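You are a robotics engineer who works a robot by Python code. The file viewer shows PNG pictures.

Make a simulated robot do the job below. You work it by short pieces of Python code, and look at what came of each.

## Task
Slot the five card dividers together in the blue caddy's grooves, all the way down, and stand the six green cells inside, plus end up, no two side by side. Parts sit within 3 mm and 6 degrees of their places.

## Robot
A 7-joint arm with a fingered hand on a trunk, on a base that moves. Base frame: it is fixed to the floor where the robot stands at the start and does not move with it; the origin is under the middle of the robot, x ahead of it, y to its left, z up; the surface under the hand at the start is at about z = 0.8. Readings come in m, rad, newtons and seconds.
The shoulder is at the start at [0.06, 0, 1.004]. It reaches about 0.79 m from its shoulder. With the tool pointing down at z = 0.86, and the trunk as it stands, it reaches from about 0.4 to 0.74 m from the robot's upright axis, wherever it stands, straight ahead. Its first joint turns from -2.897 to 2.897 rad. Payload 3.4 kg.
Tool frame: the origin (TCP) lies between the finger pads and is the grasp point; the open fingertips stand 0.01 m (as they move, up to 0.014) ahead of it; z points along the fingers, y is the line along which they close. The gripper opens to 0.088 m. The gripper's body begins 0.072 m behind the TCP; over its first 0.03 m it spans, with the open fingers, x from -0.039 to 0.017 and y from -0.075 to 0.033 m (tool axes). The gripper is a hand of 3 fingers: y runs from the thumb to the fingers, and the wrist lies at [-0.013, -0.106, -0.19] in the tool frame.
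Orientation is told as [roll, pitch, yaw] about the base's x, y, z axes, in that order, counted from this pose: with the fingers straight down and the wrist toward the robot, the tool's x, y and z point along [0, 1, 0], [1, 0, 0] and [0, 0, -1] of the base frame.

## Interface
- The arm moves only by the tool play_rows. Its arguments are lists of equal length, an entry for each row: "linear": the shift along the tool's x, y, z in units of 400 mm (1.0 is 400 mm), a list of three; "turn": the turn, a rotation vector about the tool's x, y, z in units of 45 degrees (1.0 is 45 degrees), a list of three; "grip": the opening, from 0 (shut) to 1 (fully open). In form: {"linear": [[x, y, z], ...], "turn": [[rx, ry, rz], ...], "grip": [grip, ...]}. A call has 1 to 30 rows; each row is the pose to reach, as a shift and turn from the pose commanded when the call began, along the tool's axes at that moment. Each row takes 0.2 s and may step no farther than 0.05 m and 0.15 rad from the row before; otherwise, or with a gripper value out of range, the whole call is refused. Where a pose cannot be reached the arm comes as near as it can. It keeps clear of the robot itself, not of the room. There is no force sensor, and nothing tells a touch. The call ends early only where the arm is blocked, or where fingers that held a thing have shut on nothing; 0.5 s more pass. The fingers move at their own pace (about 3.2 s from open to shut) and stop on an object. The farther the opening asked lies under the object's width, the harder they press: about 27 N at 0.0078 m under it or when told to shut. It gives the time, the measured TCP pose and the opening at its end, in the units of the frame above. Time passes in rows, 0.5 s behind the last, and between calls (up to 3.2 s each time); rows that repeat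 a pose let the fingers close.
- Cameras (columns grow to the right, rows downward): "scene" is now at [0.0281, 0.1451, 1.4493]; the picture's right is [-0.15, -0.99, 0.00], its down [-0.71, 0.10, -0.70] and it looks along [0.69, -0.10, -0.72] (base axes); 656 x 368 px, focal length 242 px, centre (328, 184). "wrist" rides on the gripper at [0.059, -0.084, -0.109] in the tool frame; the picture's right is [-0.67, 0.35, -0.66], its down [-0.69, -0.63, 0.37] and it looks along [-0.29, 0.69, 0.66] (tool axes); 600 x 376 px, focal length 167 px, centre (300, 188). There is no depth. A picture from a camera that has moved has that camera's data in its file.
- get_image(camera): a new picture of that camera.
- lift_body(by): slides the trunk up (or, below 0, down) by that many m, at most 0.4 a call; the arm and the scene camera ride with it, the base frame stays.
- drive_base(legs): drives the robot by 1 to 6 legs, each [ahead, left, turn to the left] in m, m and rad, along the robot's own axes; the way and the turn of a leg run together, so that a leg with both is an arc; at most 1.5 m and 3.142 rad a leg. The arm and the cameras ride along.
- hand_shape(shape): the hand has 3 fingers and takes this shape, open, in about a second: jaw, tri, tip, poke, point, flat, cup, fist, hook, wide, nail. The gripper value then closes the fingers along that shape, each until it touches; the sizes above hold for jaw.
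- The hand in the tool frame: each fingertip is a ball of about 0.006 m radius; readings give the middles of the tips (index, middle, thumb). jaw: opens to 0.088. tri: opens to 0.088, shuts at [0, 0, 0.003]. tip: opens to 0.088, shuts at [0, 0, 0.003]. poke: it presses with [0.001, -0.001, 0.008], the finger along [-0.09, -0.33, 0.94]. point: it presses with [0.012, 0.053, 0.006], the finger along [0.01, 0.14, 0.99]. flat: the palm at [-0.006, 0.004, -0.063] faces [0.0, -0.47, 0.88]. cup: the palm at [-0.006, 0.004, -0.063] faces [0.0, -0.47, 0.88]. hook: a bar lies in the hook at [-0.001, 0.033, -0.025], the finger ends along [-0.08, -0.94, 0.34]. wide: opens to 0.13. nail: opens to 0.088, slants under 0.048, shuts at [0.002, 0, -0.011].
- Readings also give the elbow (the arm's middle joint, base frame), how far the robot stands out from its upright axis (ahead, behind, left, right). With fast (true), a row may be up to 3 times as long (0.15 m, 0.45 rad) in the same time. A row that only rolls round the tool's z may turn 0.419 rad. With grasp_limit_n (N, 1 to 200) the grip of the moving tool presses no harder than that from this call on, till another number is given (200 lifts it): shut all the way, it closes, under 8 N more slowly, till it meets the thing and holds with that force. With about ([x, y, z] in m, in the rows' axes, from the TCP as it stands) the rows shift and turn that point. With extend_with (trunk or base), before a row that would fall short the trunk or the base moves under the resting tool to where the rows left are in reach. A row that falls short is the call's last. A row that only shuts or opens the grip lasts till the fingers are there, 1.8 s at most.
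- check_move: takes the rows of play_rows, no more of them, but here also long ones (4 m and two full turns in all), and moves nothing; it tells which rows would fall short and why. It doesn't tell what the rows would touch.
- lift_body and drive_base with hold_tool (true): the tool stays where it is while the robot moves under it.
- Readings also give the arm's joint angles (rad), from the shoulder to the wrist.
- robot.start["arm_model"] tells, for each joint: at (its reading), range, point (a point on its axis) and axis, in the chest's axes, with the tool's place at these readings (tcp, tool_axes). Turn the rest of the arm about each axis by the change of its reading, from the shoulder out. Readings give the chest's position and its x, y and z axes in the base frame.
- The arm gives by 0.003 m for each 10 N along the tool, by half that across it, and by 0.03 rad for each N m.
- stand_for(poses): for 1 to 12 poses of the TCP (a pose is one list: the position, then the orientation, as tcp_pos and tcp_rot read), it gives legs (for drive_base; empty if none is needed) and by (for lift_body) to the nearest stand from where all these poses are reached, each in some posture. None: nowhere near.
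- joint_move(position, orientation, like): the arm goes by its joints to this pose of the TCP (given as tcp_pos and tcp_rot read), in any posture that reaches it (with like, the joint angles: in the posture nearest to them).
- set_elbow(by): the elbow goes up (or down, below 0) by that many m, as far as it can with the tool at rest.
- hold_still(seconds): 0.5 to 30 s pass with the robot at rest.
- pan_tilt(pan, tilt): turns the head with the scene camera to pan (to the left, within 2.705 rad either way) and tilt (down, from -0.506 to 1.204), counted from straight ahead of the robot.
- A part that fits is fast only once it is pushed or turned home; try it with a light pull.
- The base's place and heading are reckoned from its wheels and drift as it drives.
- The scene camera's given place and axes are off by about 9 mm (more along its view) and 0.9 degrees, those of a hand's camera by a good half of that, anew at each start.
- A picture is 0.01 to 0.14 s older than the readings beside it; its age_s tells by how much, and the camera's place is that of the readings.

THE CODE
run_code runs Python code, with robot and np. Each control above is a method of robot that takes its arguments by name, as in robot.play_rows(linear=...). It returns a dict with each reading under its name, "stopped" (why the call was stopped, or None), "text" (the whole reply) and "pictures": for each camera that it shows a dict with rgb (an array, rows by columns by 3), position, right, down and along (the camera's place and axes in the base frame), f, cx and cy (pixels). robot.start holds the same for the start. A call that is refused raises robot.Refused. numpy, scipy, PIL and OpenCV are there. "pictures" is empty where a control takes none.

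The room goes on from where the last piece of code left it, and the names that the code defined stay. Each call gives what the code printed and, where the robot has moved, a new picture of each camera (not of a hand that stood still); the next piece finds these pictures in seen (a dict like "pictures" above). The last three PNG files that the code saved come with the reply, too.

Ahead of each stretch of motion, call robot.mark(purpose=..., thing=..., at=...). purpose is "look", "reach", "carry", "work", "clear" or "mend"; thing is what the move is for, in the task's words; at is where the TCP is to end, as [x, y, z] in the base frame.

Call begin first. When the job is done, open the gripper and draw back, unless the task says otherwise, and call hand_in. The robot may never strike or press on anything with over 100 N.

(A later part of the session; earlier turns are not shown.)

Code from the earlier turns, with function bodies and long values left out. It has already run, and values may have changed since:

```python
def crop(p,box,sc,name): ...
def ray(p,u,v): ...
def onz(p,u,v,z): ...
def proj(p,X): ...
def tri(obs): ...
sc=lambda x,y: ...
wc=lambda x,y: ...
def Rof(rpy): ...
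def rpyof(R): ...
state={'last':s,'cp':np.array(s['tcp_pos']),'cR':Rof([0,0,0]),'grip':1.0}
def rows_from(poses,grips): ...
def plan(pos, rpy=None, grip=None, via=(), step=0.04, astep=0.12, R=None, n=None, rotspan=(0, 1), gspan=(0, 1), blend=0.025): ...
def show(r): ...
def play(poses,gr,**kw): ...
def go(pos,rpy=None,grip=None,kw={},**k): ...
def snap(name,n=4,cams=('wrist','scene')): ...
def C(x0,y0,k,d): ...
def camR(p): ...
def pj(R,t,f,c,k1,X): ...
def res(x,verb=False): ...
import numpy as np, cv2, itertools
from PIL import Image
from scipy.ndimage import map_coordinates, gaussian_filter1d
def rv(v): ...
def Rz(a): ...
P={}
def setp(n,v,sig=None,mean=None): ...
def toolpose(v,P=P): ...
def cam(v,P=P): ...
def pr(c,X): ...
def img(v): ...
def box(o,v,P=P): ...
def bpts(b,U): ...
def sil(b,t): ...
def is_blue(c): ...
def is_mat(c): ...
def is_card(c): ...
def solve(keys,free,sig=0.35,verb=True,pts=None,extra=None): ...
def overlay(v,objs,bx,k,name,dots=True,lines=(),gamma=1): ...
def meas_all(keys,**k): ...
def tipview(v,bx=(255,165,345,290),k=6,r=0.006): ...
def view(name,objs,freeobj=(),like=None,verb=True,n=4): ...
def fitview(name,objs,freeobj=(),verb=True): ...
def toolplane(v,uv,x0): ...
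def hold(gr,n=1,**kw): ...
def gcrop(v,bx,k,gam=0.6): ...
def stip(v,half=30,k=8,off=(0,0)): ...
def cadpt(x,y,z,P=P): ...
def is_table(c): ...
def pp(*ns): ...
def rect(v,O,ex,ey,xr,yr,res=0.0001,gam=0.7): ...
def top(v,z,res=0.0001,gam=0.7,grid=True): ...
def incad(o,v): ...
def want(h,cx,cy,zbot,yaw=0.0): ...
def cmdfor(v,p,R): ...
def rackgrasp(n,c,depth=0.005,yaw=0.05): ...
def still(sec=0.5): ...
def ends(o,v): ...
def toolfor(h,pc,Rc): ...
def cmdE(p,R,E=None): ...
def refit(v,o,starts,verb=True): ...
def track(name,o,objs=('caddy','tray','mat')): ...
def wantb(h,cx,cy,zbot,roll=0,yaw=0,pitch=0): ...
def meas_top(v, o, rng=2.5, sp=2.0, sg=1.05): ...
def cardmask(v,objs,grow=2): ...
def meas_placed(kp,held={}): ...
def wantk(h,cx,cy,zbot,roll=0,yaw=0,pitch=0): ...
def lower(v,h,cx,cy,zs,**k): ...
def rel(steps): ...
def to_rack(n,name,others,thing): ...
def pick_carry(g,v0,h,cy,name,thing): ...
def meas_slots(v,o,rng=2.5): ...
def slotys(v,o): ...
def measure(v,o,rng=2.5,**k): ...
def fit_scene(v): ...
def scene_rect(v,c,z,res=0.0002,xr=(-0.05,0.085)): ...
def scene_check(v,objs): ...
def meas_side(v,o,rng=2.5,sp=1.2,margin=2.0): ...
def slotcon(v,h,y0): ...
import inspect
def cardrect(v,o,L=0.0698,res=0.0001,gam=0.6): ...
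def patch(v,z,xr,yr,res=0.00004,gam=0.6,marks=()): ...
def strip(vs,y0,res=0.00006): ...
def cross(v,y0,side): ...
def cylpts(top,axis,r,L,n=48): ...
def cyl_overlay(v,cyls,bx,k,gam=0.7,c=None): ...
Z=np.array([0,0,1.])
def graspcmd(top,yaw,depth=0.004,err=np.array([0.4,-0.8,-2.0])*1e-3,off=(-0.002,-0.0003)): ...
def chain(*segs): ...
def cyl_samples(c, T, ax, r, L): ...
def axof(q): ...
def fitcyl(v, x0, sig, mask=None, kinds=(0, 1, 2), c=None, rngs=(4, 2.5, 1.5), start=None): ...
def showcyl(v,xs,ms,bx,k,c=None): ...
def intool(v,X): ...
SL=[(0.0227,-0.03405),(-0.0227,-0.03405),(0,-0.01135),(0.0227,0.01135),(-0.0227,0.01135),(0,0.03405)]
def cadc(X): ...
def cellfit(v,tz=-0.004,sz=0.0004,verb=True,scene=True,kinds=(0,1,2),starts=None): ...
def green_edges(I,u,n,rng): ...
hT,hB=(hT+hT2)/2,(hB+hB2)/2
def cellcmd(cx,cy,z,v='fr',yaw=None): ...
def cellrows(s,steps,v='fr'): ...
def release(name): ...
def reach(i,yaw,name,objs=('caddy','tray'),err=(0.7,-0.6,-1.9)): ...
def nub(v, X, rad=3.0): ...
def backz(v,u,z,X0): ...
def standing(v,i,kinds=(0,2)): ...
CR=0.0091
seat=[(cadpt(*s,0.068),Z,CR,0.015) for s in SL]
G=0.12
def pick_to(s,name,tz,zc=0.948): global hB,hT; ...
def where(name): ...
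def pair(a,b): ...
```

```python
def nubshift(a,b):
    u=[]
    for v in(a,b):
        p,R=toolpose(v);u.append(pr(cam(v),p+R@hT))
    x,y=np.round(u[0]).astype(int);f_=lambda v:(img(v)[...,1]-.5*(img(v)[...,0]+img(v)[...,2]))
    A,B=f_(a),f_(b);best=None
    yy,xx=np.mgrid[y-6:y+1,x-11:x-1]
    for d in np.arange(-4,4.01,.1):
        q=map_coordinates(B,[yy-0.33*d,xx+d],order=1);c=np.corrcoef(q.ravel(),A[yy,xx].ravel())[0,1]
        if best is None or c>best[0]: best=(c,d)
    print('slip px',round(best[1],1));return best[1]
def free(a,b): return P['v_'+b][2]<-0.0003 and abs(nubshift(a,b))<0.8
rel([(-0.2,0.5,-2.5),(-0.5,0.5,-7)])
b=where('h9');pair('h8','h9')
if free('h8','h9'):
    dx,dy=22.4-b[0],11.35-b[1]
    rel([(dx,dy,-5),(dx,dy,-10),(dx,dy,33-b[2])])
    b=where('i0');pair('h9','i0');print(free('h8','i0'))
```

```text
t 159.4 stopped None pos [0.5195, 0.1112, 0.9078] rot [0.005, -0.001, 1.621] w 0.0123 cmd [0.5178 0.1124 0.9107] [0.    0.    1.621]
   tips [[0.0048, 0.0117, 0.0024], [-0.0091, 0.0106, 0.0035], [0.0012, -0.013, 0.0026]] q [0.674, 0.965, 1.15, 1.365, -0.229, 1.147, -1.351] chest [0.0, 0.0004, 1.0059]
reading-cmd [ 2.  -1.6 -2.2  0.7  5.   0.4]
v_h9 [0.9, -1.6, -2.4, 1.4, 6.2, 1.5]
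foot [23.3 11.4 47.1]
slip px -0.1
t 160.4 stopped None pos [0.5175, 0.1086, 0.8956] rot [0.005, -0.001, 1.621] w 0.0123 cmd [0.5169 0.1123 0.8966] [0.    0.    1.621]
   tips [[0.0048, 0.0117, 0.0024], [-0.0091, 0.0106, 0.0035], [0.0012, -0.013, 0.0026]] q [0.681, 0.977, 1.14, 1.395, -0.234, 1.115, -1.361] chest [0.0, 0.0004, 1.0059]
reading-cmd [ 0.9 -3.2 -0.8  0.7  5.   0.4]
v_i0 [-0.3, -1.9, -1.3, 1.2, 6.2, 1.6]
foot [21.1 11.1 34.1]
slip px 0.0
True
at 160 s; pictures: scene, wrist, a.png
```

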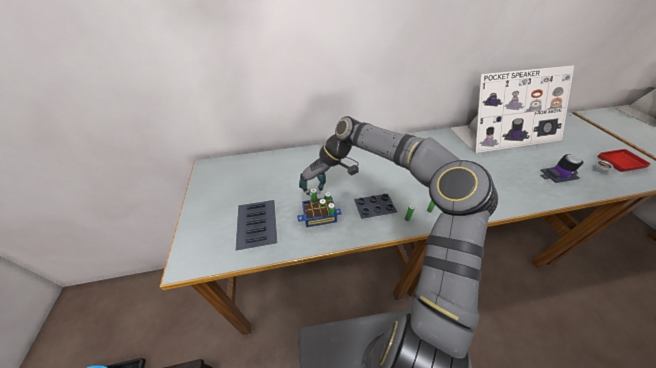

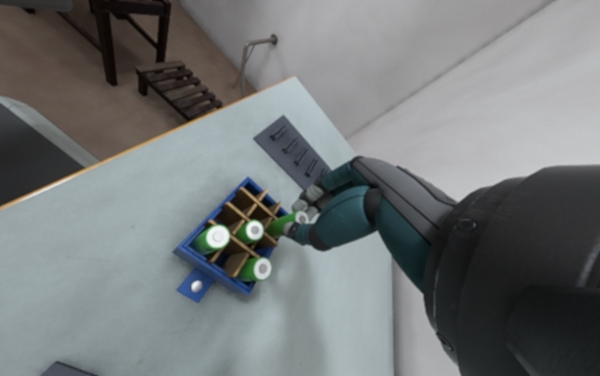

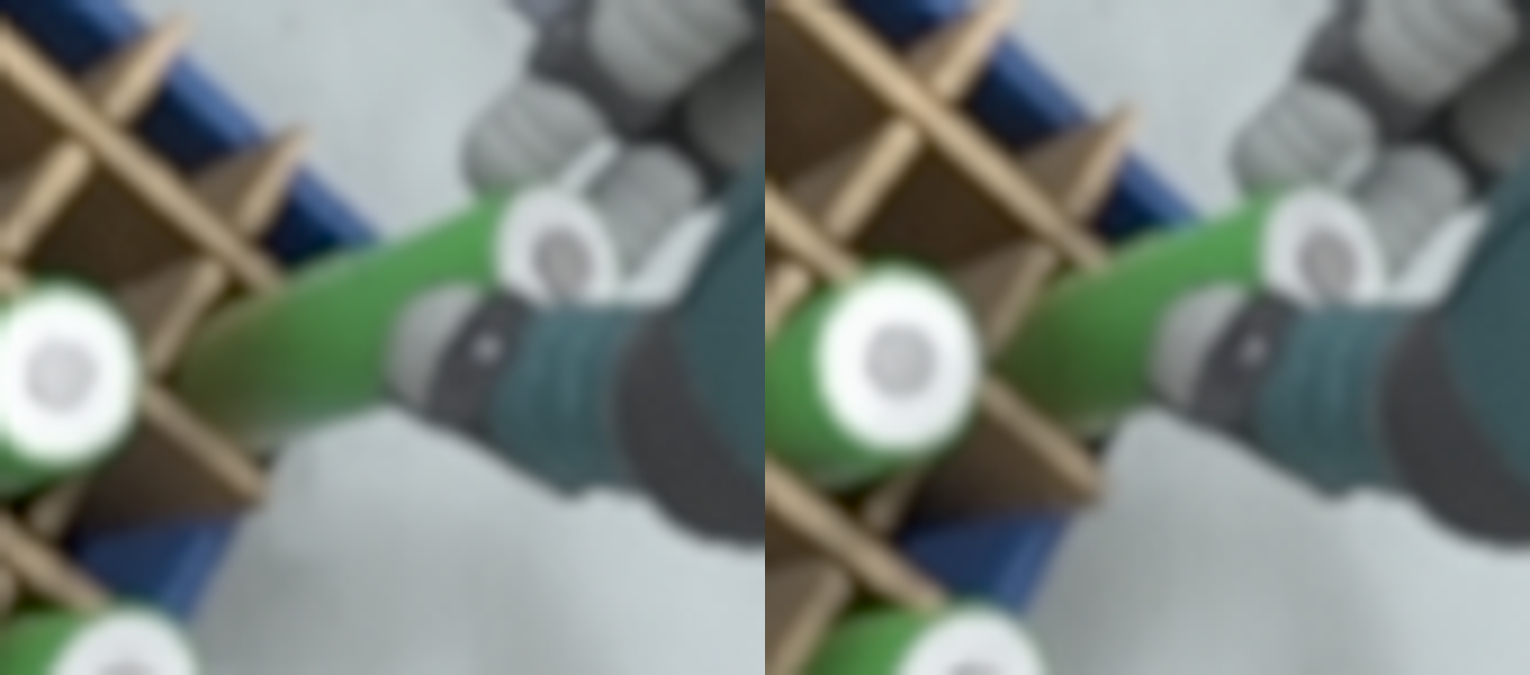

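```python
def floor(b,s,kx=0.8,ky=0.5):
    dx,dy=(s[0]*1e3-b[0])*kx,(s[1]*1e3-b[1])*ky;D=4.8-b[2]
    rel([(dx,dy,D*f) for f in((0.3,0.65,0.9,1) if D>-35 else (0.2,0.48,0.76,0.93,1))])
    assert state['last']['tcp_pos'][2]-state['cp'][2]<0.0012
floor(b,SL[3],ky=0)
release('i1')
Image.fromarray(cyl_overlay('i1',seat[:4],(190,170,350,320),6)).save('b.png')
P['c4']=np.array([0.4601,-0.2622,0.8657])
reach(5,1.4,'i2',err=(-0.5,-0.3,-2.7));N=standing('i2',5,kinds=(0,1,2))
```

```text
t 161.5 stopped None pos [0.5185, 0.1107, 0.8662] rot [0.003, -0.001, 1.621] w 0.0123 cmd [0.5182 0.1123 0.8673] [0.    0.    1.621]
   tips [[0.0048, 0.0117, 0.0024], [-0.0091, 0.0106, 0.0035], [0.0004, -0.0126, 0.0024]] q [0.668, 1.023, 1.105, 1.412, -0.255, 1.061, -1.386] chest [-0.0001, 0.0003, 1.0059]
t 162.8 stopped None pos [0.5174, 0.1107, 0.8667] rot [0.003, -0.001, 1.621] w 0.0231 cmd [0.5182 0.1123 0.8673] [0.    0.    1.621]
   tips [[0.0048, 0.0167, 0.0026], [-0.0107, 0.0184, 0.0028], [-0.0005, -0.0178, 0.0034]] q [0.668, 1.025, 1.105, 1.412, -0.255, 1.059, -1.388] chest [0.0, 0.0004, 1.0059]
reading-cmd [ 0.  -2.3 -1.   0.8  3.   0.4]
v_i1 [0.0, -1.5, -2.4, 2.4, 4.6, 2.9]
t 166.5 stopped None pos [0.4368, -0.1782, 0.8626] rot [0.003, -0.001, 1.397] w 0.0319 cmd [ 0.437  -0.1757  0.8644] [0.  0.  1.4]
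   tips [[0.0048, 0.0221, 0.0036], [-0.0095, 0.0217, 0.0029], [0.0005, -0.0234, 0.002]] q [1.36, 0.997, 1.1, 1.477, -0.236, 1.285, -1.749] chest [-0.0002, 0.0001, 1.0068]
reading-cmd [-0.1 -2.3 -1.5  1.5  2.8 -3. ]
v_i2 [-0.0, -2.7, -1.5, 0.8, 2.9, -3.8]
i2 5 [ 438.1 -178.3  865.7  -13.3   -1. ] (52, [27, 14, 11], 0.16, 45.0) tool [-1.2  0.3 -2.8] nub [ 437.9 -178.6  866.5] [-1.  -0.  -3.6]
at 166 s; pictures: scene, wrist, b.png, a.png
```

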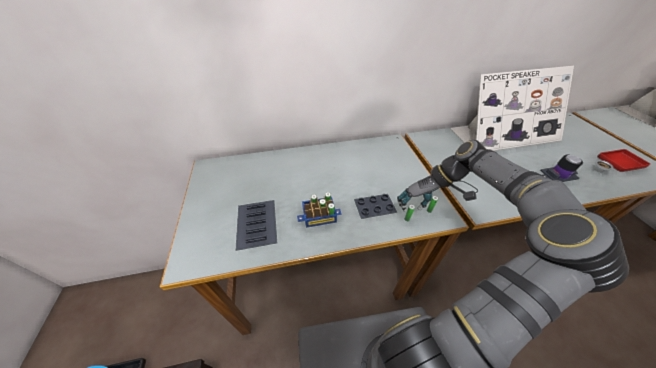

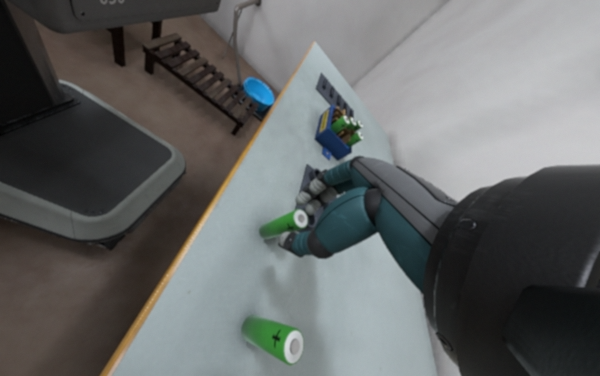

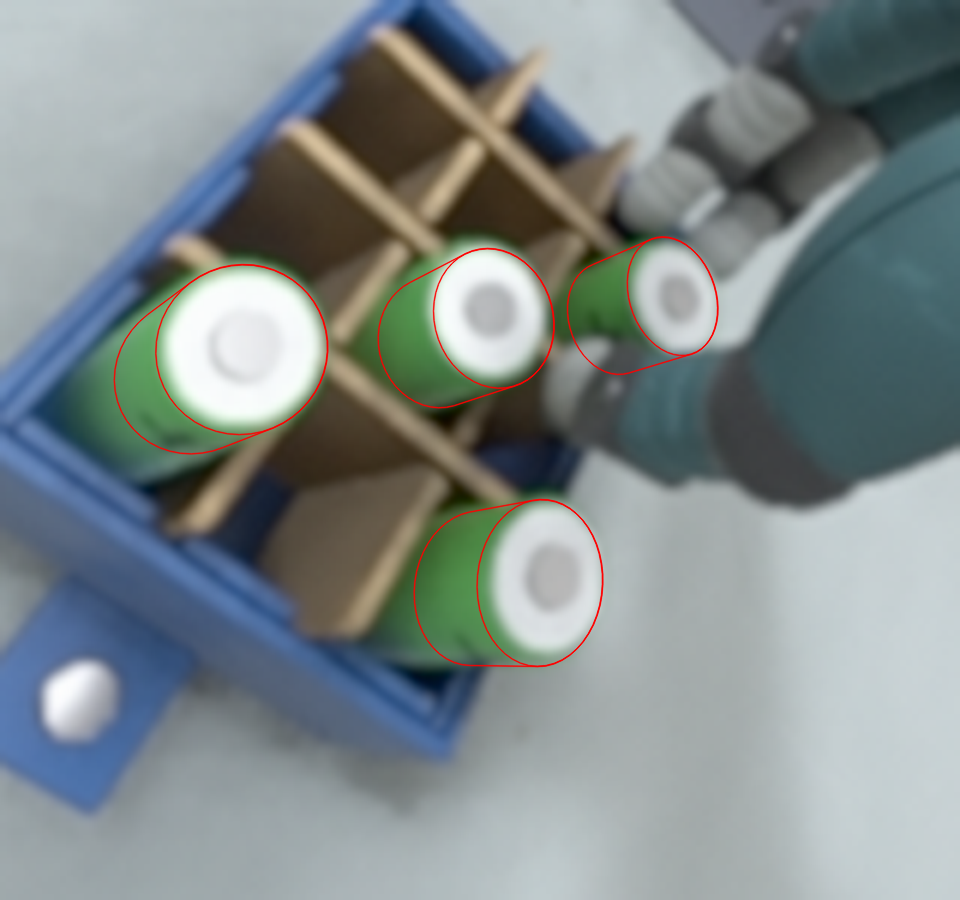

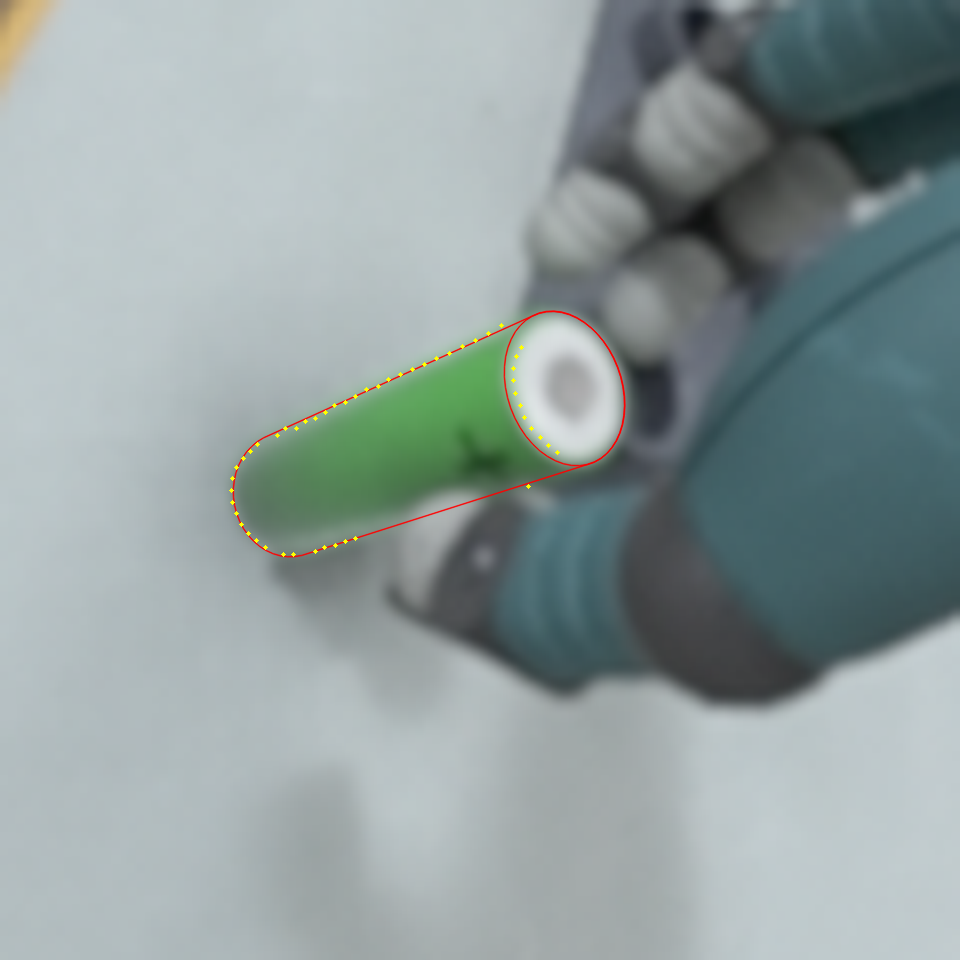

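```python
play([(state['cp']+np.array([-0.0005,0.0005,-0.0015]),state['cR'])],[0.32])
view('i3',['caddy','tray'],verb=False);pp('v_i3');N=standing('i3',5,kinds=(0,1,2))
tz=intool('i3',P['c5'])[2];print(tz)
setp('v_fr',np.array([0.5,-0.3,-1.8,0,2.5,-1])*1e-3)
exec(inspect.getsource(pick_to).replace("[-0.002,0,0.064+tz]","[-0.002,-0.0007,0.064+tz]"))
pick_to(SL[4],'i4',tz)
```

```text
t 167.2 stopped None pos [0.4359, -0.1753, 0.8619] rot [0.003, -0.001, 1.397] w 0.0276 cmd [ 0.4365 -0.1752  0.8629] [0.  0.  1.4]
   tips [[0.005, 0.0194, 0.0027], [-0.0094, 0.0194, 0.0036], [-0.0004, -0.0197, 0.002]] q [1.363, 0.995, 1.1, 1.487, -0.236, 1.279, -1.751] chest [-0.0002, 0.0001, 1.0068]
reading-cmd [-0.6 -0.5 -1.3  1.5  2.8 -3. ]
v_i3 [-0.3, -1.0, -1.6, 0.4, 2.3, -2.9]
i3 5 [ 438.  -177.6  865.7  -14.5   -2.4] (50, [26, 13, 11], 0.11, 43.2) tool [-2.1 -1.1 -4.4] nub [ 437.5 -178.   866.5] [-1.7 -1.5 -5.2]
-0.004437666242381262
t 168.6 stopped None pos [0.4359, -0.1754, 0.8619] rot [0.003, -0.001, 1.397] w 0.0146 cmd [ 0.4365 -0.1752  0.8629] [0.  0.  1.4]
   tips [[0.005, 0.0122, 0.0031], [-0.0089, 0.0117, 0.003], [0.0015, -0.0134, 0.0016]] q [1.363, 0.995, 1.1, 1.487, -0.236, 1.279, -1.751] chest [-0.0001, 0.0001, 1.0068]
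t 172.6 stopped None pos [0.4735, 0.1081, 0.9227] rot [0.005, -0.005, 1.617] w 0.0143 cmd [0.4722 0.1089 0.922 ] [0.    0.    1.621]
   tips [[0.005, 0.0122, 0.0031], [-0.0096, 0.0131, 0.0043], [0.0015, -0.0134, 0.0016]] q [0.85, 0.813, 1.222, 1.625, -0.126, 1.061, -1.368] chest [0.0, 0.0004, 1.0064]
reading-cmd [ 0.7 -1.4  0.2  4.8  5.2 -3.6]
v_i4 [0.6, -1.1, -0.4, 4.5, 5.9, -3.5]
i4 (51, [32, 14, 5], 0.11, 44.6) tool top [-1.9 -0.6 -4.4] bot [ 0.9 -2.  59.5] | caddy top [-22.7  10.6 124.3] bot [-25.9   9.5  60.4] tilt [0.049 0.02 ] r 9.15
at 173 s; pictures: scene, wrist, a.png
```

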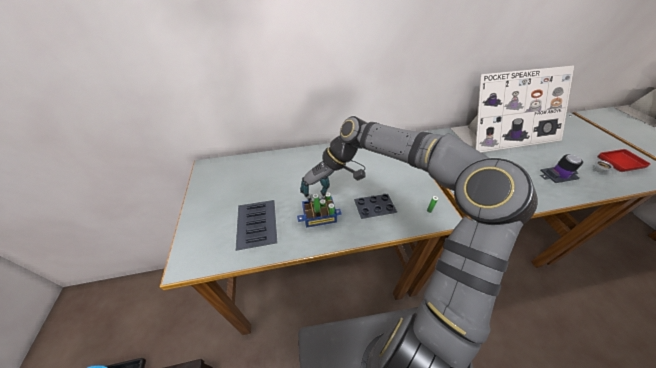

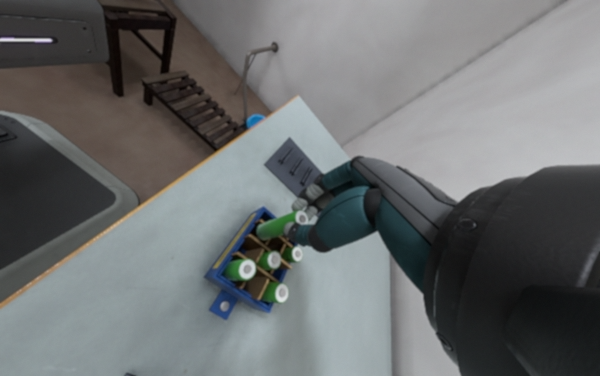

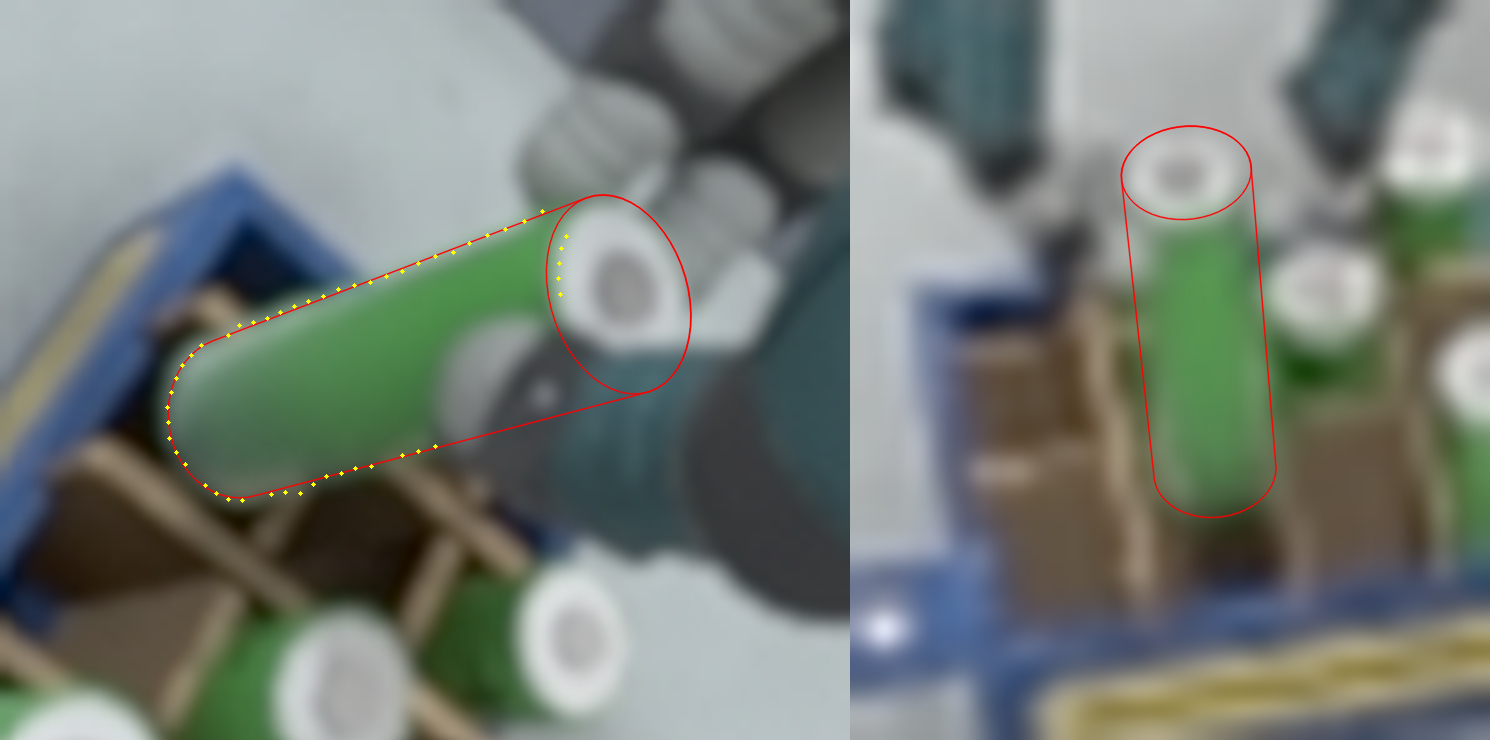

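```python
setp('v_fr',np.array([0.5,-0.8,-1.4,2,2.5,-1.5])*1e-3)
ps=cellrows(SL[4],[(-0.8,-0.1,55)])
play(ps,[G]*len(ps))
b=where('i5');r_=cellfit('i5',tz)
```

```text
t 173.3 stopped None pos [0.4745, 0.1089, 0.9188] rot [-0.047, -0.02, 1.623] w 0.0143 cmd [0.4717 0.1093 0.9176] [-0.046 -0.02   1.623]
   tips [[0.005, 0.0122, 0.0031], [-0.0096, 0.0131, 0.0043], [0.0015, -0.0134, 0.0016]] q [0.895, 0.829, 1.26, 1.672, -0.145, 1.004, -1.396] chest [0.0, 0.0004, 1.006]
reading-cmd [ 2.5 -0.7  0.9  0.  -0.9  0.4]
v_i5 [1.6, -0.1, -0.2, 0.7, 2.0, 1.7]
foot [-22.3  11.8  56.2]
i5 (52, [33, 14, 5], 0.11, 45.1) tool top [-1.9 -0.7 -4.5] bot [ 1.1 -2.  59.4] | caddy top [-22.4  11.8 120.4] bot [-22.5  11.8  56.4] tilt [ 0.003 -0.001] r 9.18
at 173 s; pictures: scene, wrist, a.png
```

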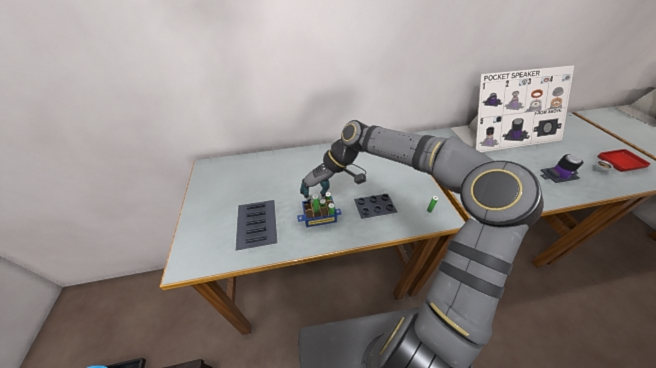

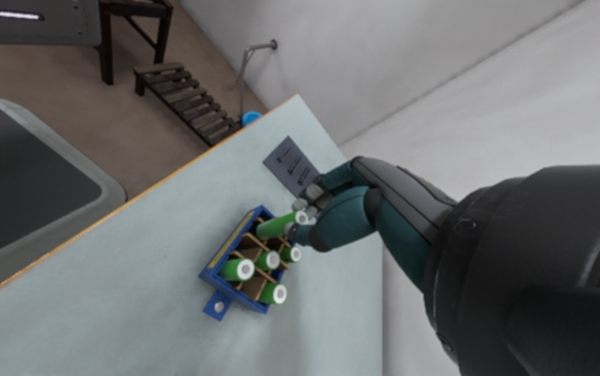

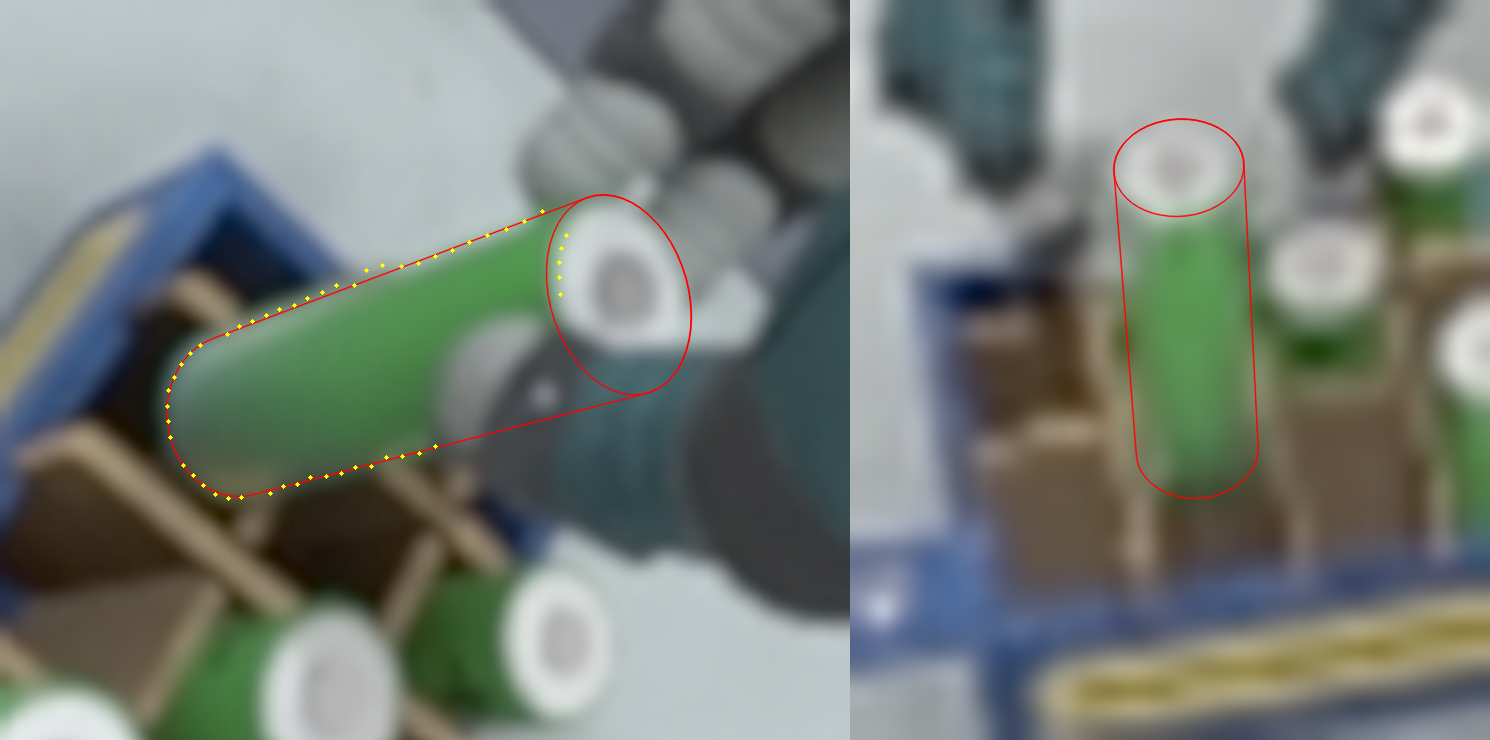

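```python
def free(a,b): return P['v_'+b][2]<0.0003 and abs(nubshift(a,b))<0.8
rel([(-0.5,-0.1,-3),(-0.5,-0.1,-8)])
b=where('i6');pair('i5','i6')
if free('i5','i6'):
    dx,dy=-22.2-b[0],(11.35-b[1])*0.5
    rel([(dx,dy,-5),(dx,dy,-10),(dx,dy,32.5-b[2])])
    b=where('i7');pair('i6','i7');print(free('i5','i7'))
```

```text
t 174.2 stopped None pos [0.472, 0.1081, 0.9092] rot [-0.043, -0.02, 1.622] w 0.0149 cmd [0.4712 0.1092 0.9096] [-0.046 -0.02   1.623]
   tips [[0.005, 0.0122, 0.0031], [-0.0096, 0.0131, 0.0043], [0.0015, -0.0134, 0.0016]] q [0.899, 0.838, 1.25, 1.689, -0.15, 0.986, -1.405] chest [-0.0002, -0.0004, 1.0063]
reading-cmd [ 0.7 -1.3 -0.4 -0.2  3.1 -0.6]
v_i6 [0.4, -1.4, -1.0, 1.1, 3.3, 1.7]
foot [-24.2  10.5  47.4]
slip px -0.1
t 175.3 stopped None pos [0.4751, 0.1082, 0.8936] rot [-0.047, -0.021, 1.624] w 0.0149 cmd [0.4732 0.1097 0.8947] [-0.046 -0.02   1.623]
   tips [[0.005, 0.0122, 0.0031], [-0.0096, 0.0131, 0.0043], [0.0015, -0.0134, 0.0016]] q [0.88, 0.864, 1.222, 1.693, -0.166, 0.96, -1.417] chest [-0.0003, -0.0004, 1.0063]
reading-cmd [ 0.9 -2.7 -1.2  1.  -0.8  1.4]
v_i7 [0.7, -2.1, -0.8, 1.8, 1.8, 2.1]
foot [-21.9  10.3  32.7]
slip px -0.2
True
at 175 s; pictures: scene, wrist, a.png
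```

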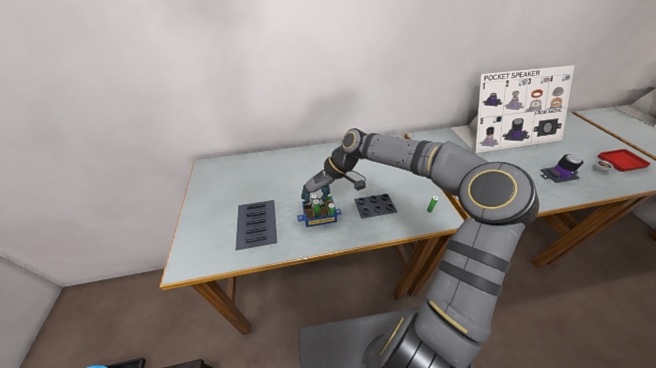

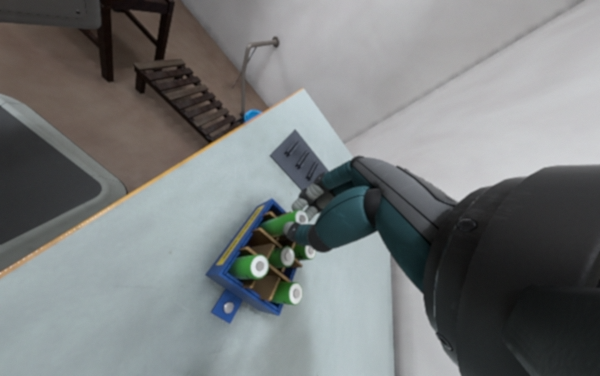

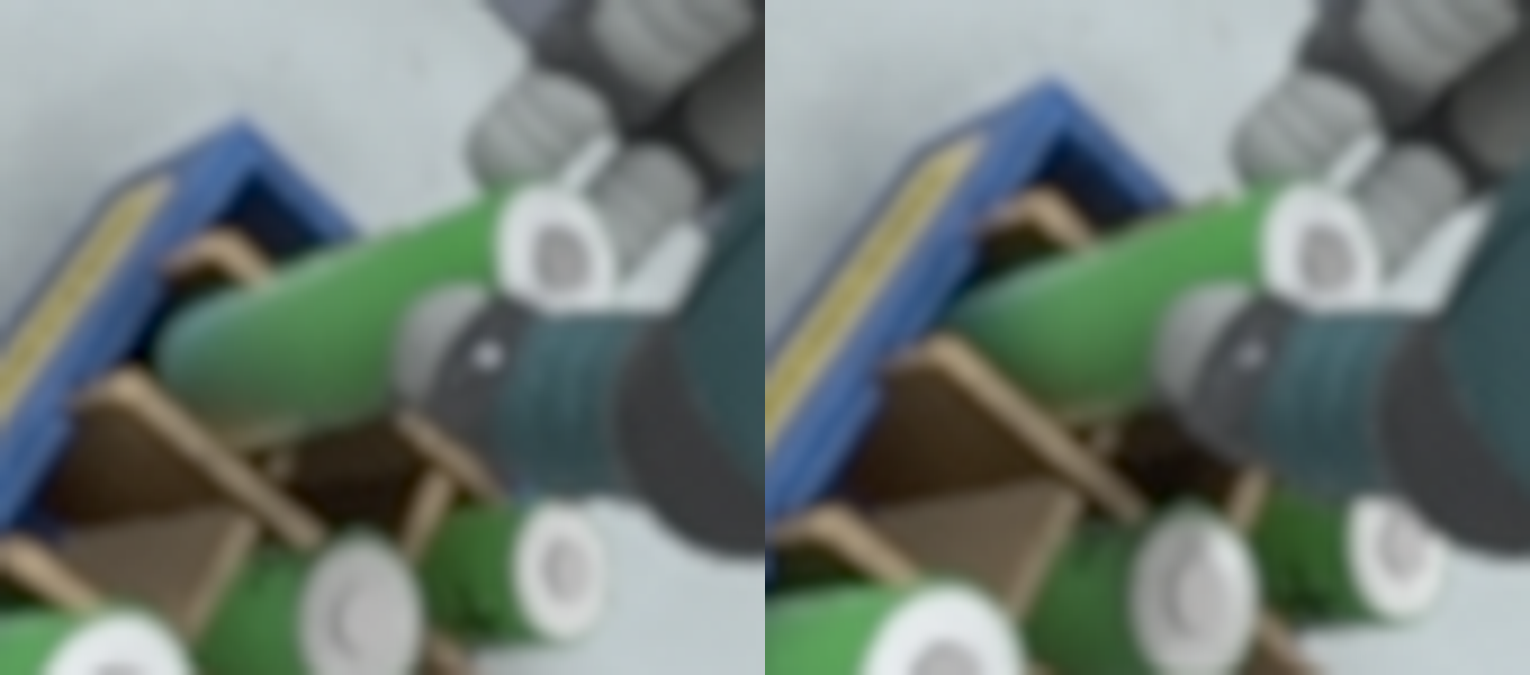

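```python
floor(b,SL[4],kx=0.5,ky=0.5)
release('i8')
Image.fromarray(cyl_overlay('i8',seat[:5],(220,170,400,350),5)).save('b.png')
reach(4,1.3,'i9',err=(-0.4,-0.8,-2.0));N=standing('i9',4,kinds=(0,1,2))
```

```text
t 176.5 stopped None pos [0.4715, 0.1084, 0.8665] rot [-0.044, -0.021, 1.623] w 0.0146 cmd [0.4728 0.1102 0.8668] [-0.046 -0.02   1.623]
   tips [[0.005, 0.0104, 0.0033], [-0.0093, 0.0121, 0.0027], [-0.0004, -0.0124, 0.002]] q [0.864, 0.904, 1.18, 1.726, -0.19, 0.897, -1.436] chest [-0.0003, -0.0005, 1.0063]
t 177.8 stopped None pos [0.4714, 0.1083, 0.8663] rot [-0.046, -0.02, 1.623] w 0.0235 cmd [0.4728 0.1102 0.8668] [-0.046 -0.02   1.623]
   tips [[0.0056, 0.0179, 0.0029], [-0.0103, 0.0184, 0.0045], [-0.0008, -0.018, 0.0024]] q [0.864, 0.904, 1.18, 1.726, -0.19, 0.895, -1.436] chest [-0.0003, -0.0004, 1.0063]
reading-cmd [-0.9 -1.9 -0.2 -0.   0.1  0.4]
v_i8 [-1.1, -1.4, -0.7, 1.4, 2.1, 1.9]
t 182.0 stopped None pos [0.459, -0.2625, 0.8634] rot [0.001, 0.0, 1.299] w 0.0323 cmd [ 0.4588 -0.2606  0.8637] [0.  0.  1.3]
   tips [[0.0047, 0.0223, 0.0033], [-0.0097, 0.0223, 0.0036], [-0.0008, -0.0222, 0.002]] q [1.222, 1.155, 1.0, 1.005, -0.264, 1.491, -1.801] chest [-0.0003, -0.0007, 1.0065]
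reading-cmd [ 0.4 -2.6 -0.4  0.3  1.  -1. ]
v_i9 [0.7, -2.9, -0.9, -0.7, 1.6, -1.2]
i9 4 [ 459.7 -263.2  865.7   -8.8    1.6] (56, [31, 14, 11], 0.15, 47.1) tool [-0.   0.3 -2.9] nub [ 459.4 -263.2  866.5] [ 0.2  0.3 -3.7]
at 182 s; pictures: scene, wrist, b.png, a.png
```

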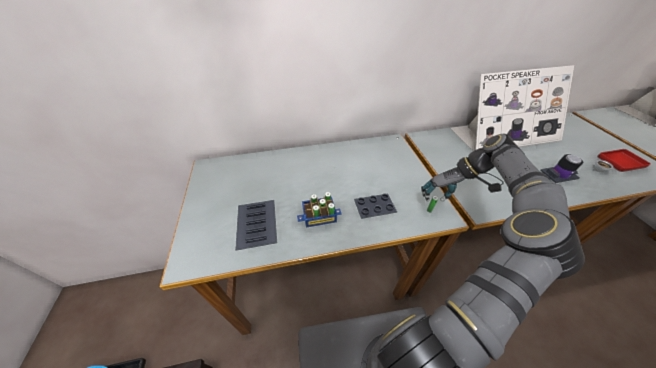

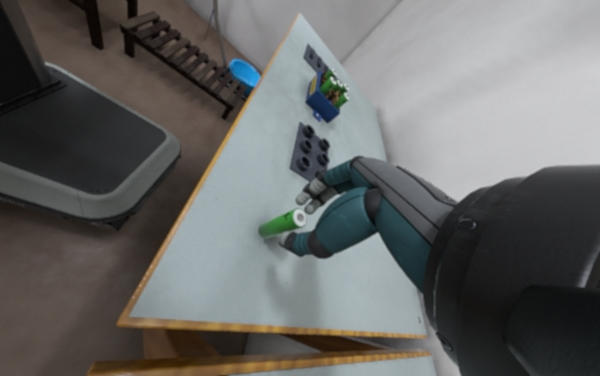

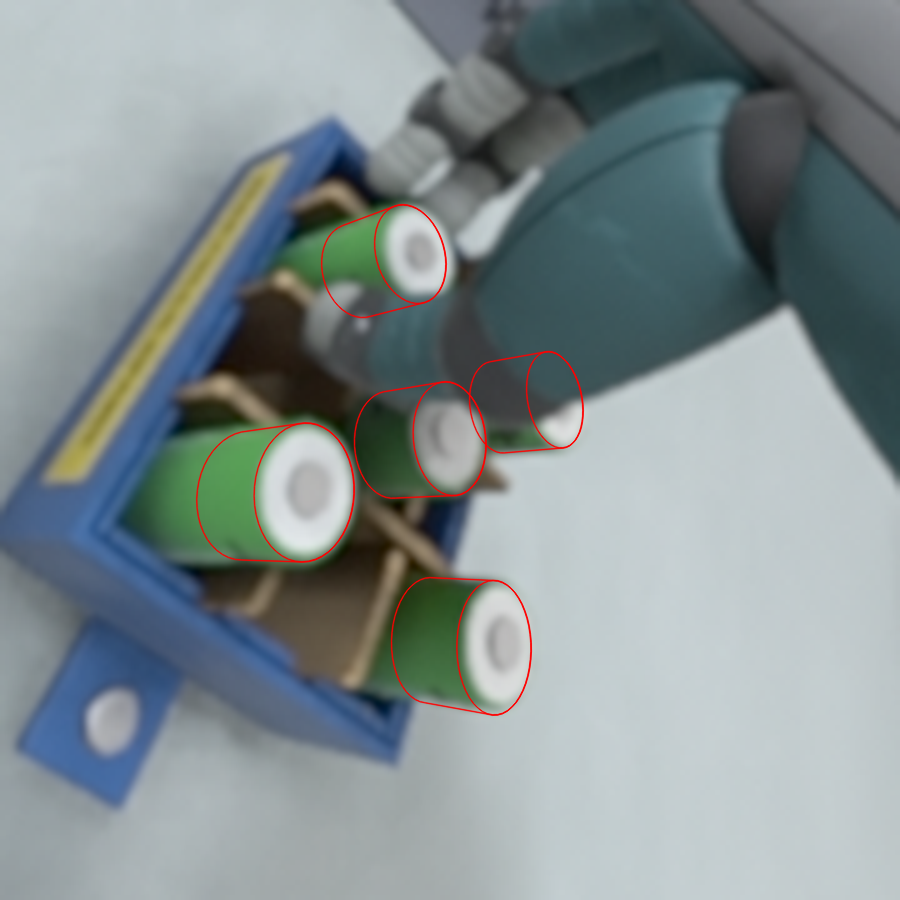

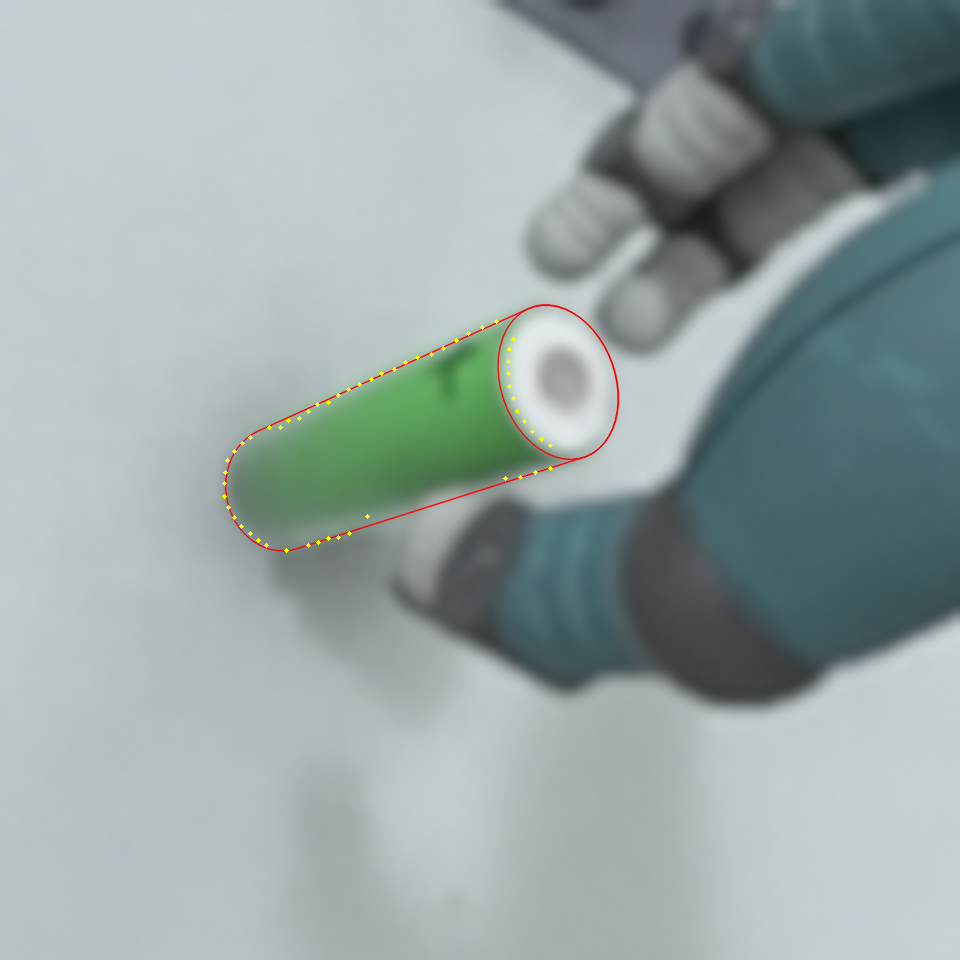

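```python
play([(state['cp']+state['cR']@np.array([0.0017,0,0.0015]),state['cR'])],[0.32])
view('j0',['caddy','tray'],verb=False);pp('v_j0');N=standing('j0',4,kinds=(0,1,2))
tz=intool('j0',P['c4'])[2];q=intool('j0',N);print(tz,q)
assert abs(q[0]+0.0018)<0.0016 and abs(q[1]+0.0007)<0.002
setp('v_fr',np.array([0.6,-0.9,-1.4,1,4,-1])*1e-3)
pick_to(SL[5],'j1',tz)
```

```text
t 182.7 stopped None pos [0.4576, -0.2615, 0.8606] rot [0.001, 0.0, 1.298] w 0.0274 cmd [ 0.4572 -0.2602  0.8622] [0.  0.  1.3]
   tips [[0.0049, 0.0187, 0.0026], [-0.0091, 0.0201, 0.0027], [-0.0005, -0.0193, 0.0018]] q [1.234, 1.15, 1.002, 1.031, -0.264, 1.477, -1.803] chest [-0.0004, -0.0007, 1.0065]
reading-cmd [ 0.7 -1.9 -1.5  0.3  1.  -2. ]
v_j0 [0.4, -1.8, -1.8, -0.6, 1.6, -1.8]
j0 4 [ 459.5 -263.   865.7  -10.8    3.4] (53, [29, 14, 10], 0.17, 44.4) tool [-2.  -0.5 -5.2] nub [ 459.1 -263.3  866.5] [-1.8 -0.9 -6.1]
-0.005279094502996208 [-0.00176226 -0.00089316 -0.00607685]
t 184.3 stopped None pos [0.4576, -0.2614, 0.8605] rot [0.001, 0.0, 1.299] w 0.0147 cmd [ 0.4572 -0.2602  0.8622] [0.  0.  1.3]
   tips [[0.0052, 0.0118, 0.0035], [-0.0082, 0.0121, 0.0029], [0.0007, -0.0127, 0.0021]] q [1.234, 1.15, 1.002, 1.03, -0.264, 1.478, -1.803] chest [-0.0003, -0.0007, 1.0065]
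t 189.3 stopped None pos [0.4961, 0.132, 0.918] rot [0.005, -0.005, 1.615] w 0.0146 cmd [0.4937 0.1333 0.9208] [0.    0.    1.621]
   tips [[0.0052, 0.0118, 0.0035], [-0.0082, 0.0121, 0.0029], [0.0007, -0.0127, 0.0021]] q [0.705, 0.869, 1.169, 1.504, -0.164, 1.07, -1.318] chest [-0.0006, -0.0001, 1.0069]
reading-cmd [ 1.7 -1.  -2.6  4.8  5.2 -5.6]
v_j1 [0.5, -0.8, -2.4, 1.9, 6.4, -3.6]
j1 (48, [31, 12, 5], 0.08, 42.9) tool top [-2.5  0.3 -5.2] bot [-2.4 -0.6 58.8] | caddy top [  0.4  35.2 121.8] bot [-0.1 34.4 57.8] tilt [0.007 0.012] r 9.01
at 189 s; pictures: scene, wrist, a.png
```

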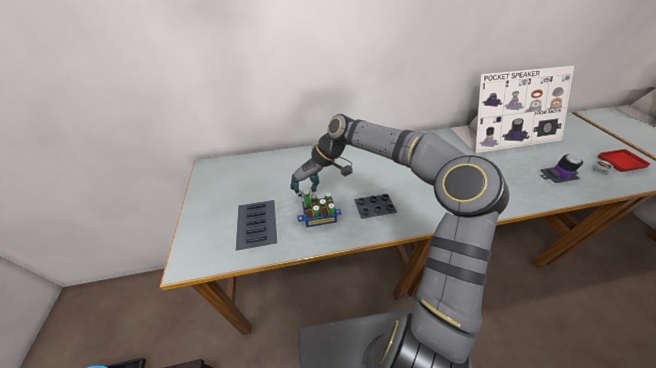

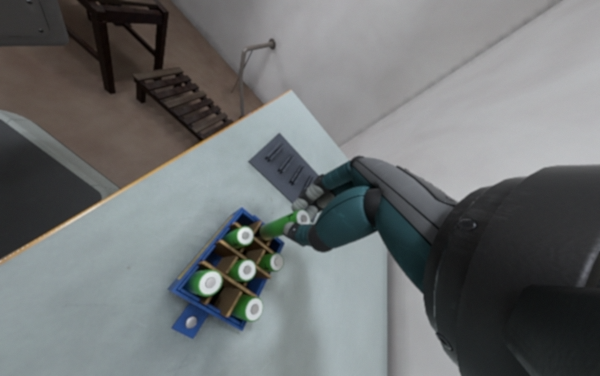

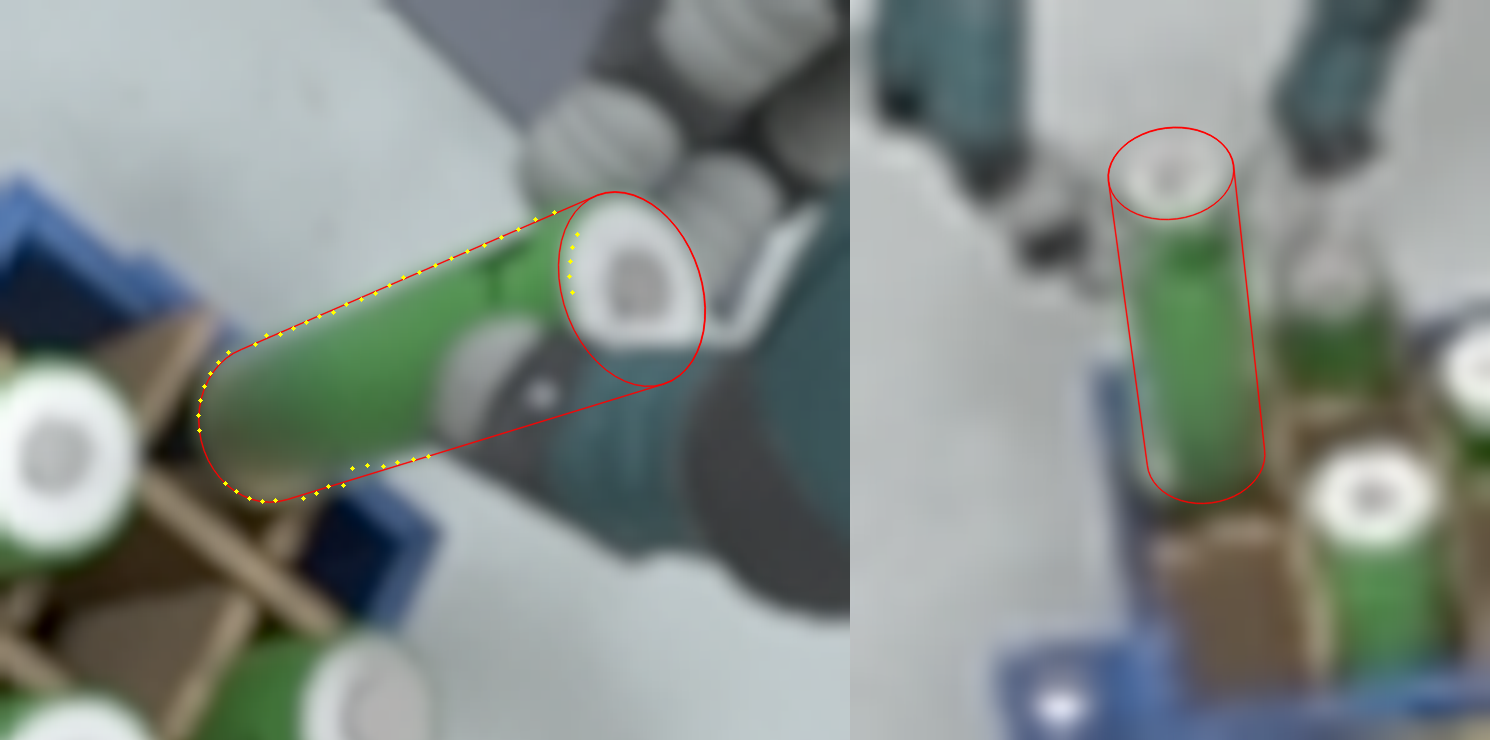

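```python
rel([(0.2,0.9,-3.5)])
b=where('j2');pair('j1','j2')
if abs(b[0]-0.2)<1.0 and b[1]>34:
    dx=(0.2-b[0])*0.5
    rel([(dx,0,-2.5),(dx,0,47.5-b[2])])
    b=where('j3');pair('j2','j3')
    if free('j2','j3'):
        dx,dy=(0.2-b[0])*0.5,33.6-b[1]
        rel([(dx,dy,-5),(dx,dy,-10),(dx,dy,32.5-b[2])])
        b=where('j4');pair('j3','j4');print(free('j2','j4'))
```

```text
t 190.0 stopped None pos [0.4959, 0.1335, 0.9145] rot [0.003, -0.005, 1.615] w 0.0146 cmd [0.4938 0.1342 0.9173] [0.    0.    1.621]
   tips [[0.0052, 0.0118, 0.0035], [-0.0082, 0.0121, 0.0029], [0.0007, -0.0127, 0.0021]] q [0.702, 0.876, 1.164, 1.503, -0.168, 1.065, -1.321] chest [-0.0006, -0.0001, 1.0069]
reading-cmd [ 2.4 -1.7 -2.1  4.9  3.2 -5.6]
v_j2 [1.1, -1.6, -2.1, 2.0, 5.4, -3.6]
foot [ 0.8 34.5 54.7]
t 190.9 stopped None pos [0.494, 0.1345, 0.906] rot [0.005, -0.002, 1.617] w 0.0146 cmd [0.4935 0.1342 0.9101] [0.    0.    1.621]
   tips [[0.0052, 0.0118, 0.0035], [-0.0082, 0.0121, 0.0029], [0.0007, -0.0127, 0.0021]] q [0.7, 0.883, 1.155, 1.518, -0.171, 1.045, -1.326] chest [-0.0006, -0.0001, 1.0069]
reading-cmd [ 0.5 -0.1 -3.6  1.8  5.1 -3.6]
v_j3 [0.4, -0.6, -2.5, 1.3, 6.0, -3.3]
foot [-0.2 35.4 47.1]
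slip px 0.0
t 191.8 stopped None pos [0.4952, 0.1298, 0.8935] rot [0.004, 0.001, 1.616] w 0.0146 cmd [0.4938 0.1324 0.8955] [0.    0.    1.621]
   tips [[0.0052, 0.0118, 0.0035], [-0.0082, 0.0121, 0.0029], [0.0007, -0.0127, 0.0021]] q [0.703, 0.904, 1.14, 1.536, -0.182, 1.019, -1.342] chest [-0.0006, -0.0001, 1.0069]
reading-cmd [ 1.  -2.8 -2.  -1.2  3.9 -4.6]
v_j4 [-0.2, -1.6, -2.2, 0.8, 5.8, -3.4]
foot [-0.7 32.7 32.7]
slip px 0.0
True
at 192 s; pictures: scene, wrist, a.png
```

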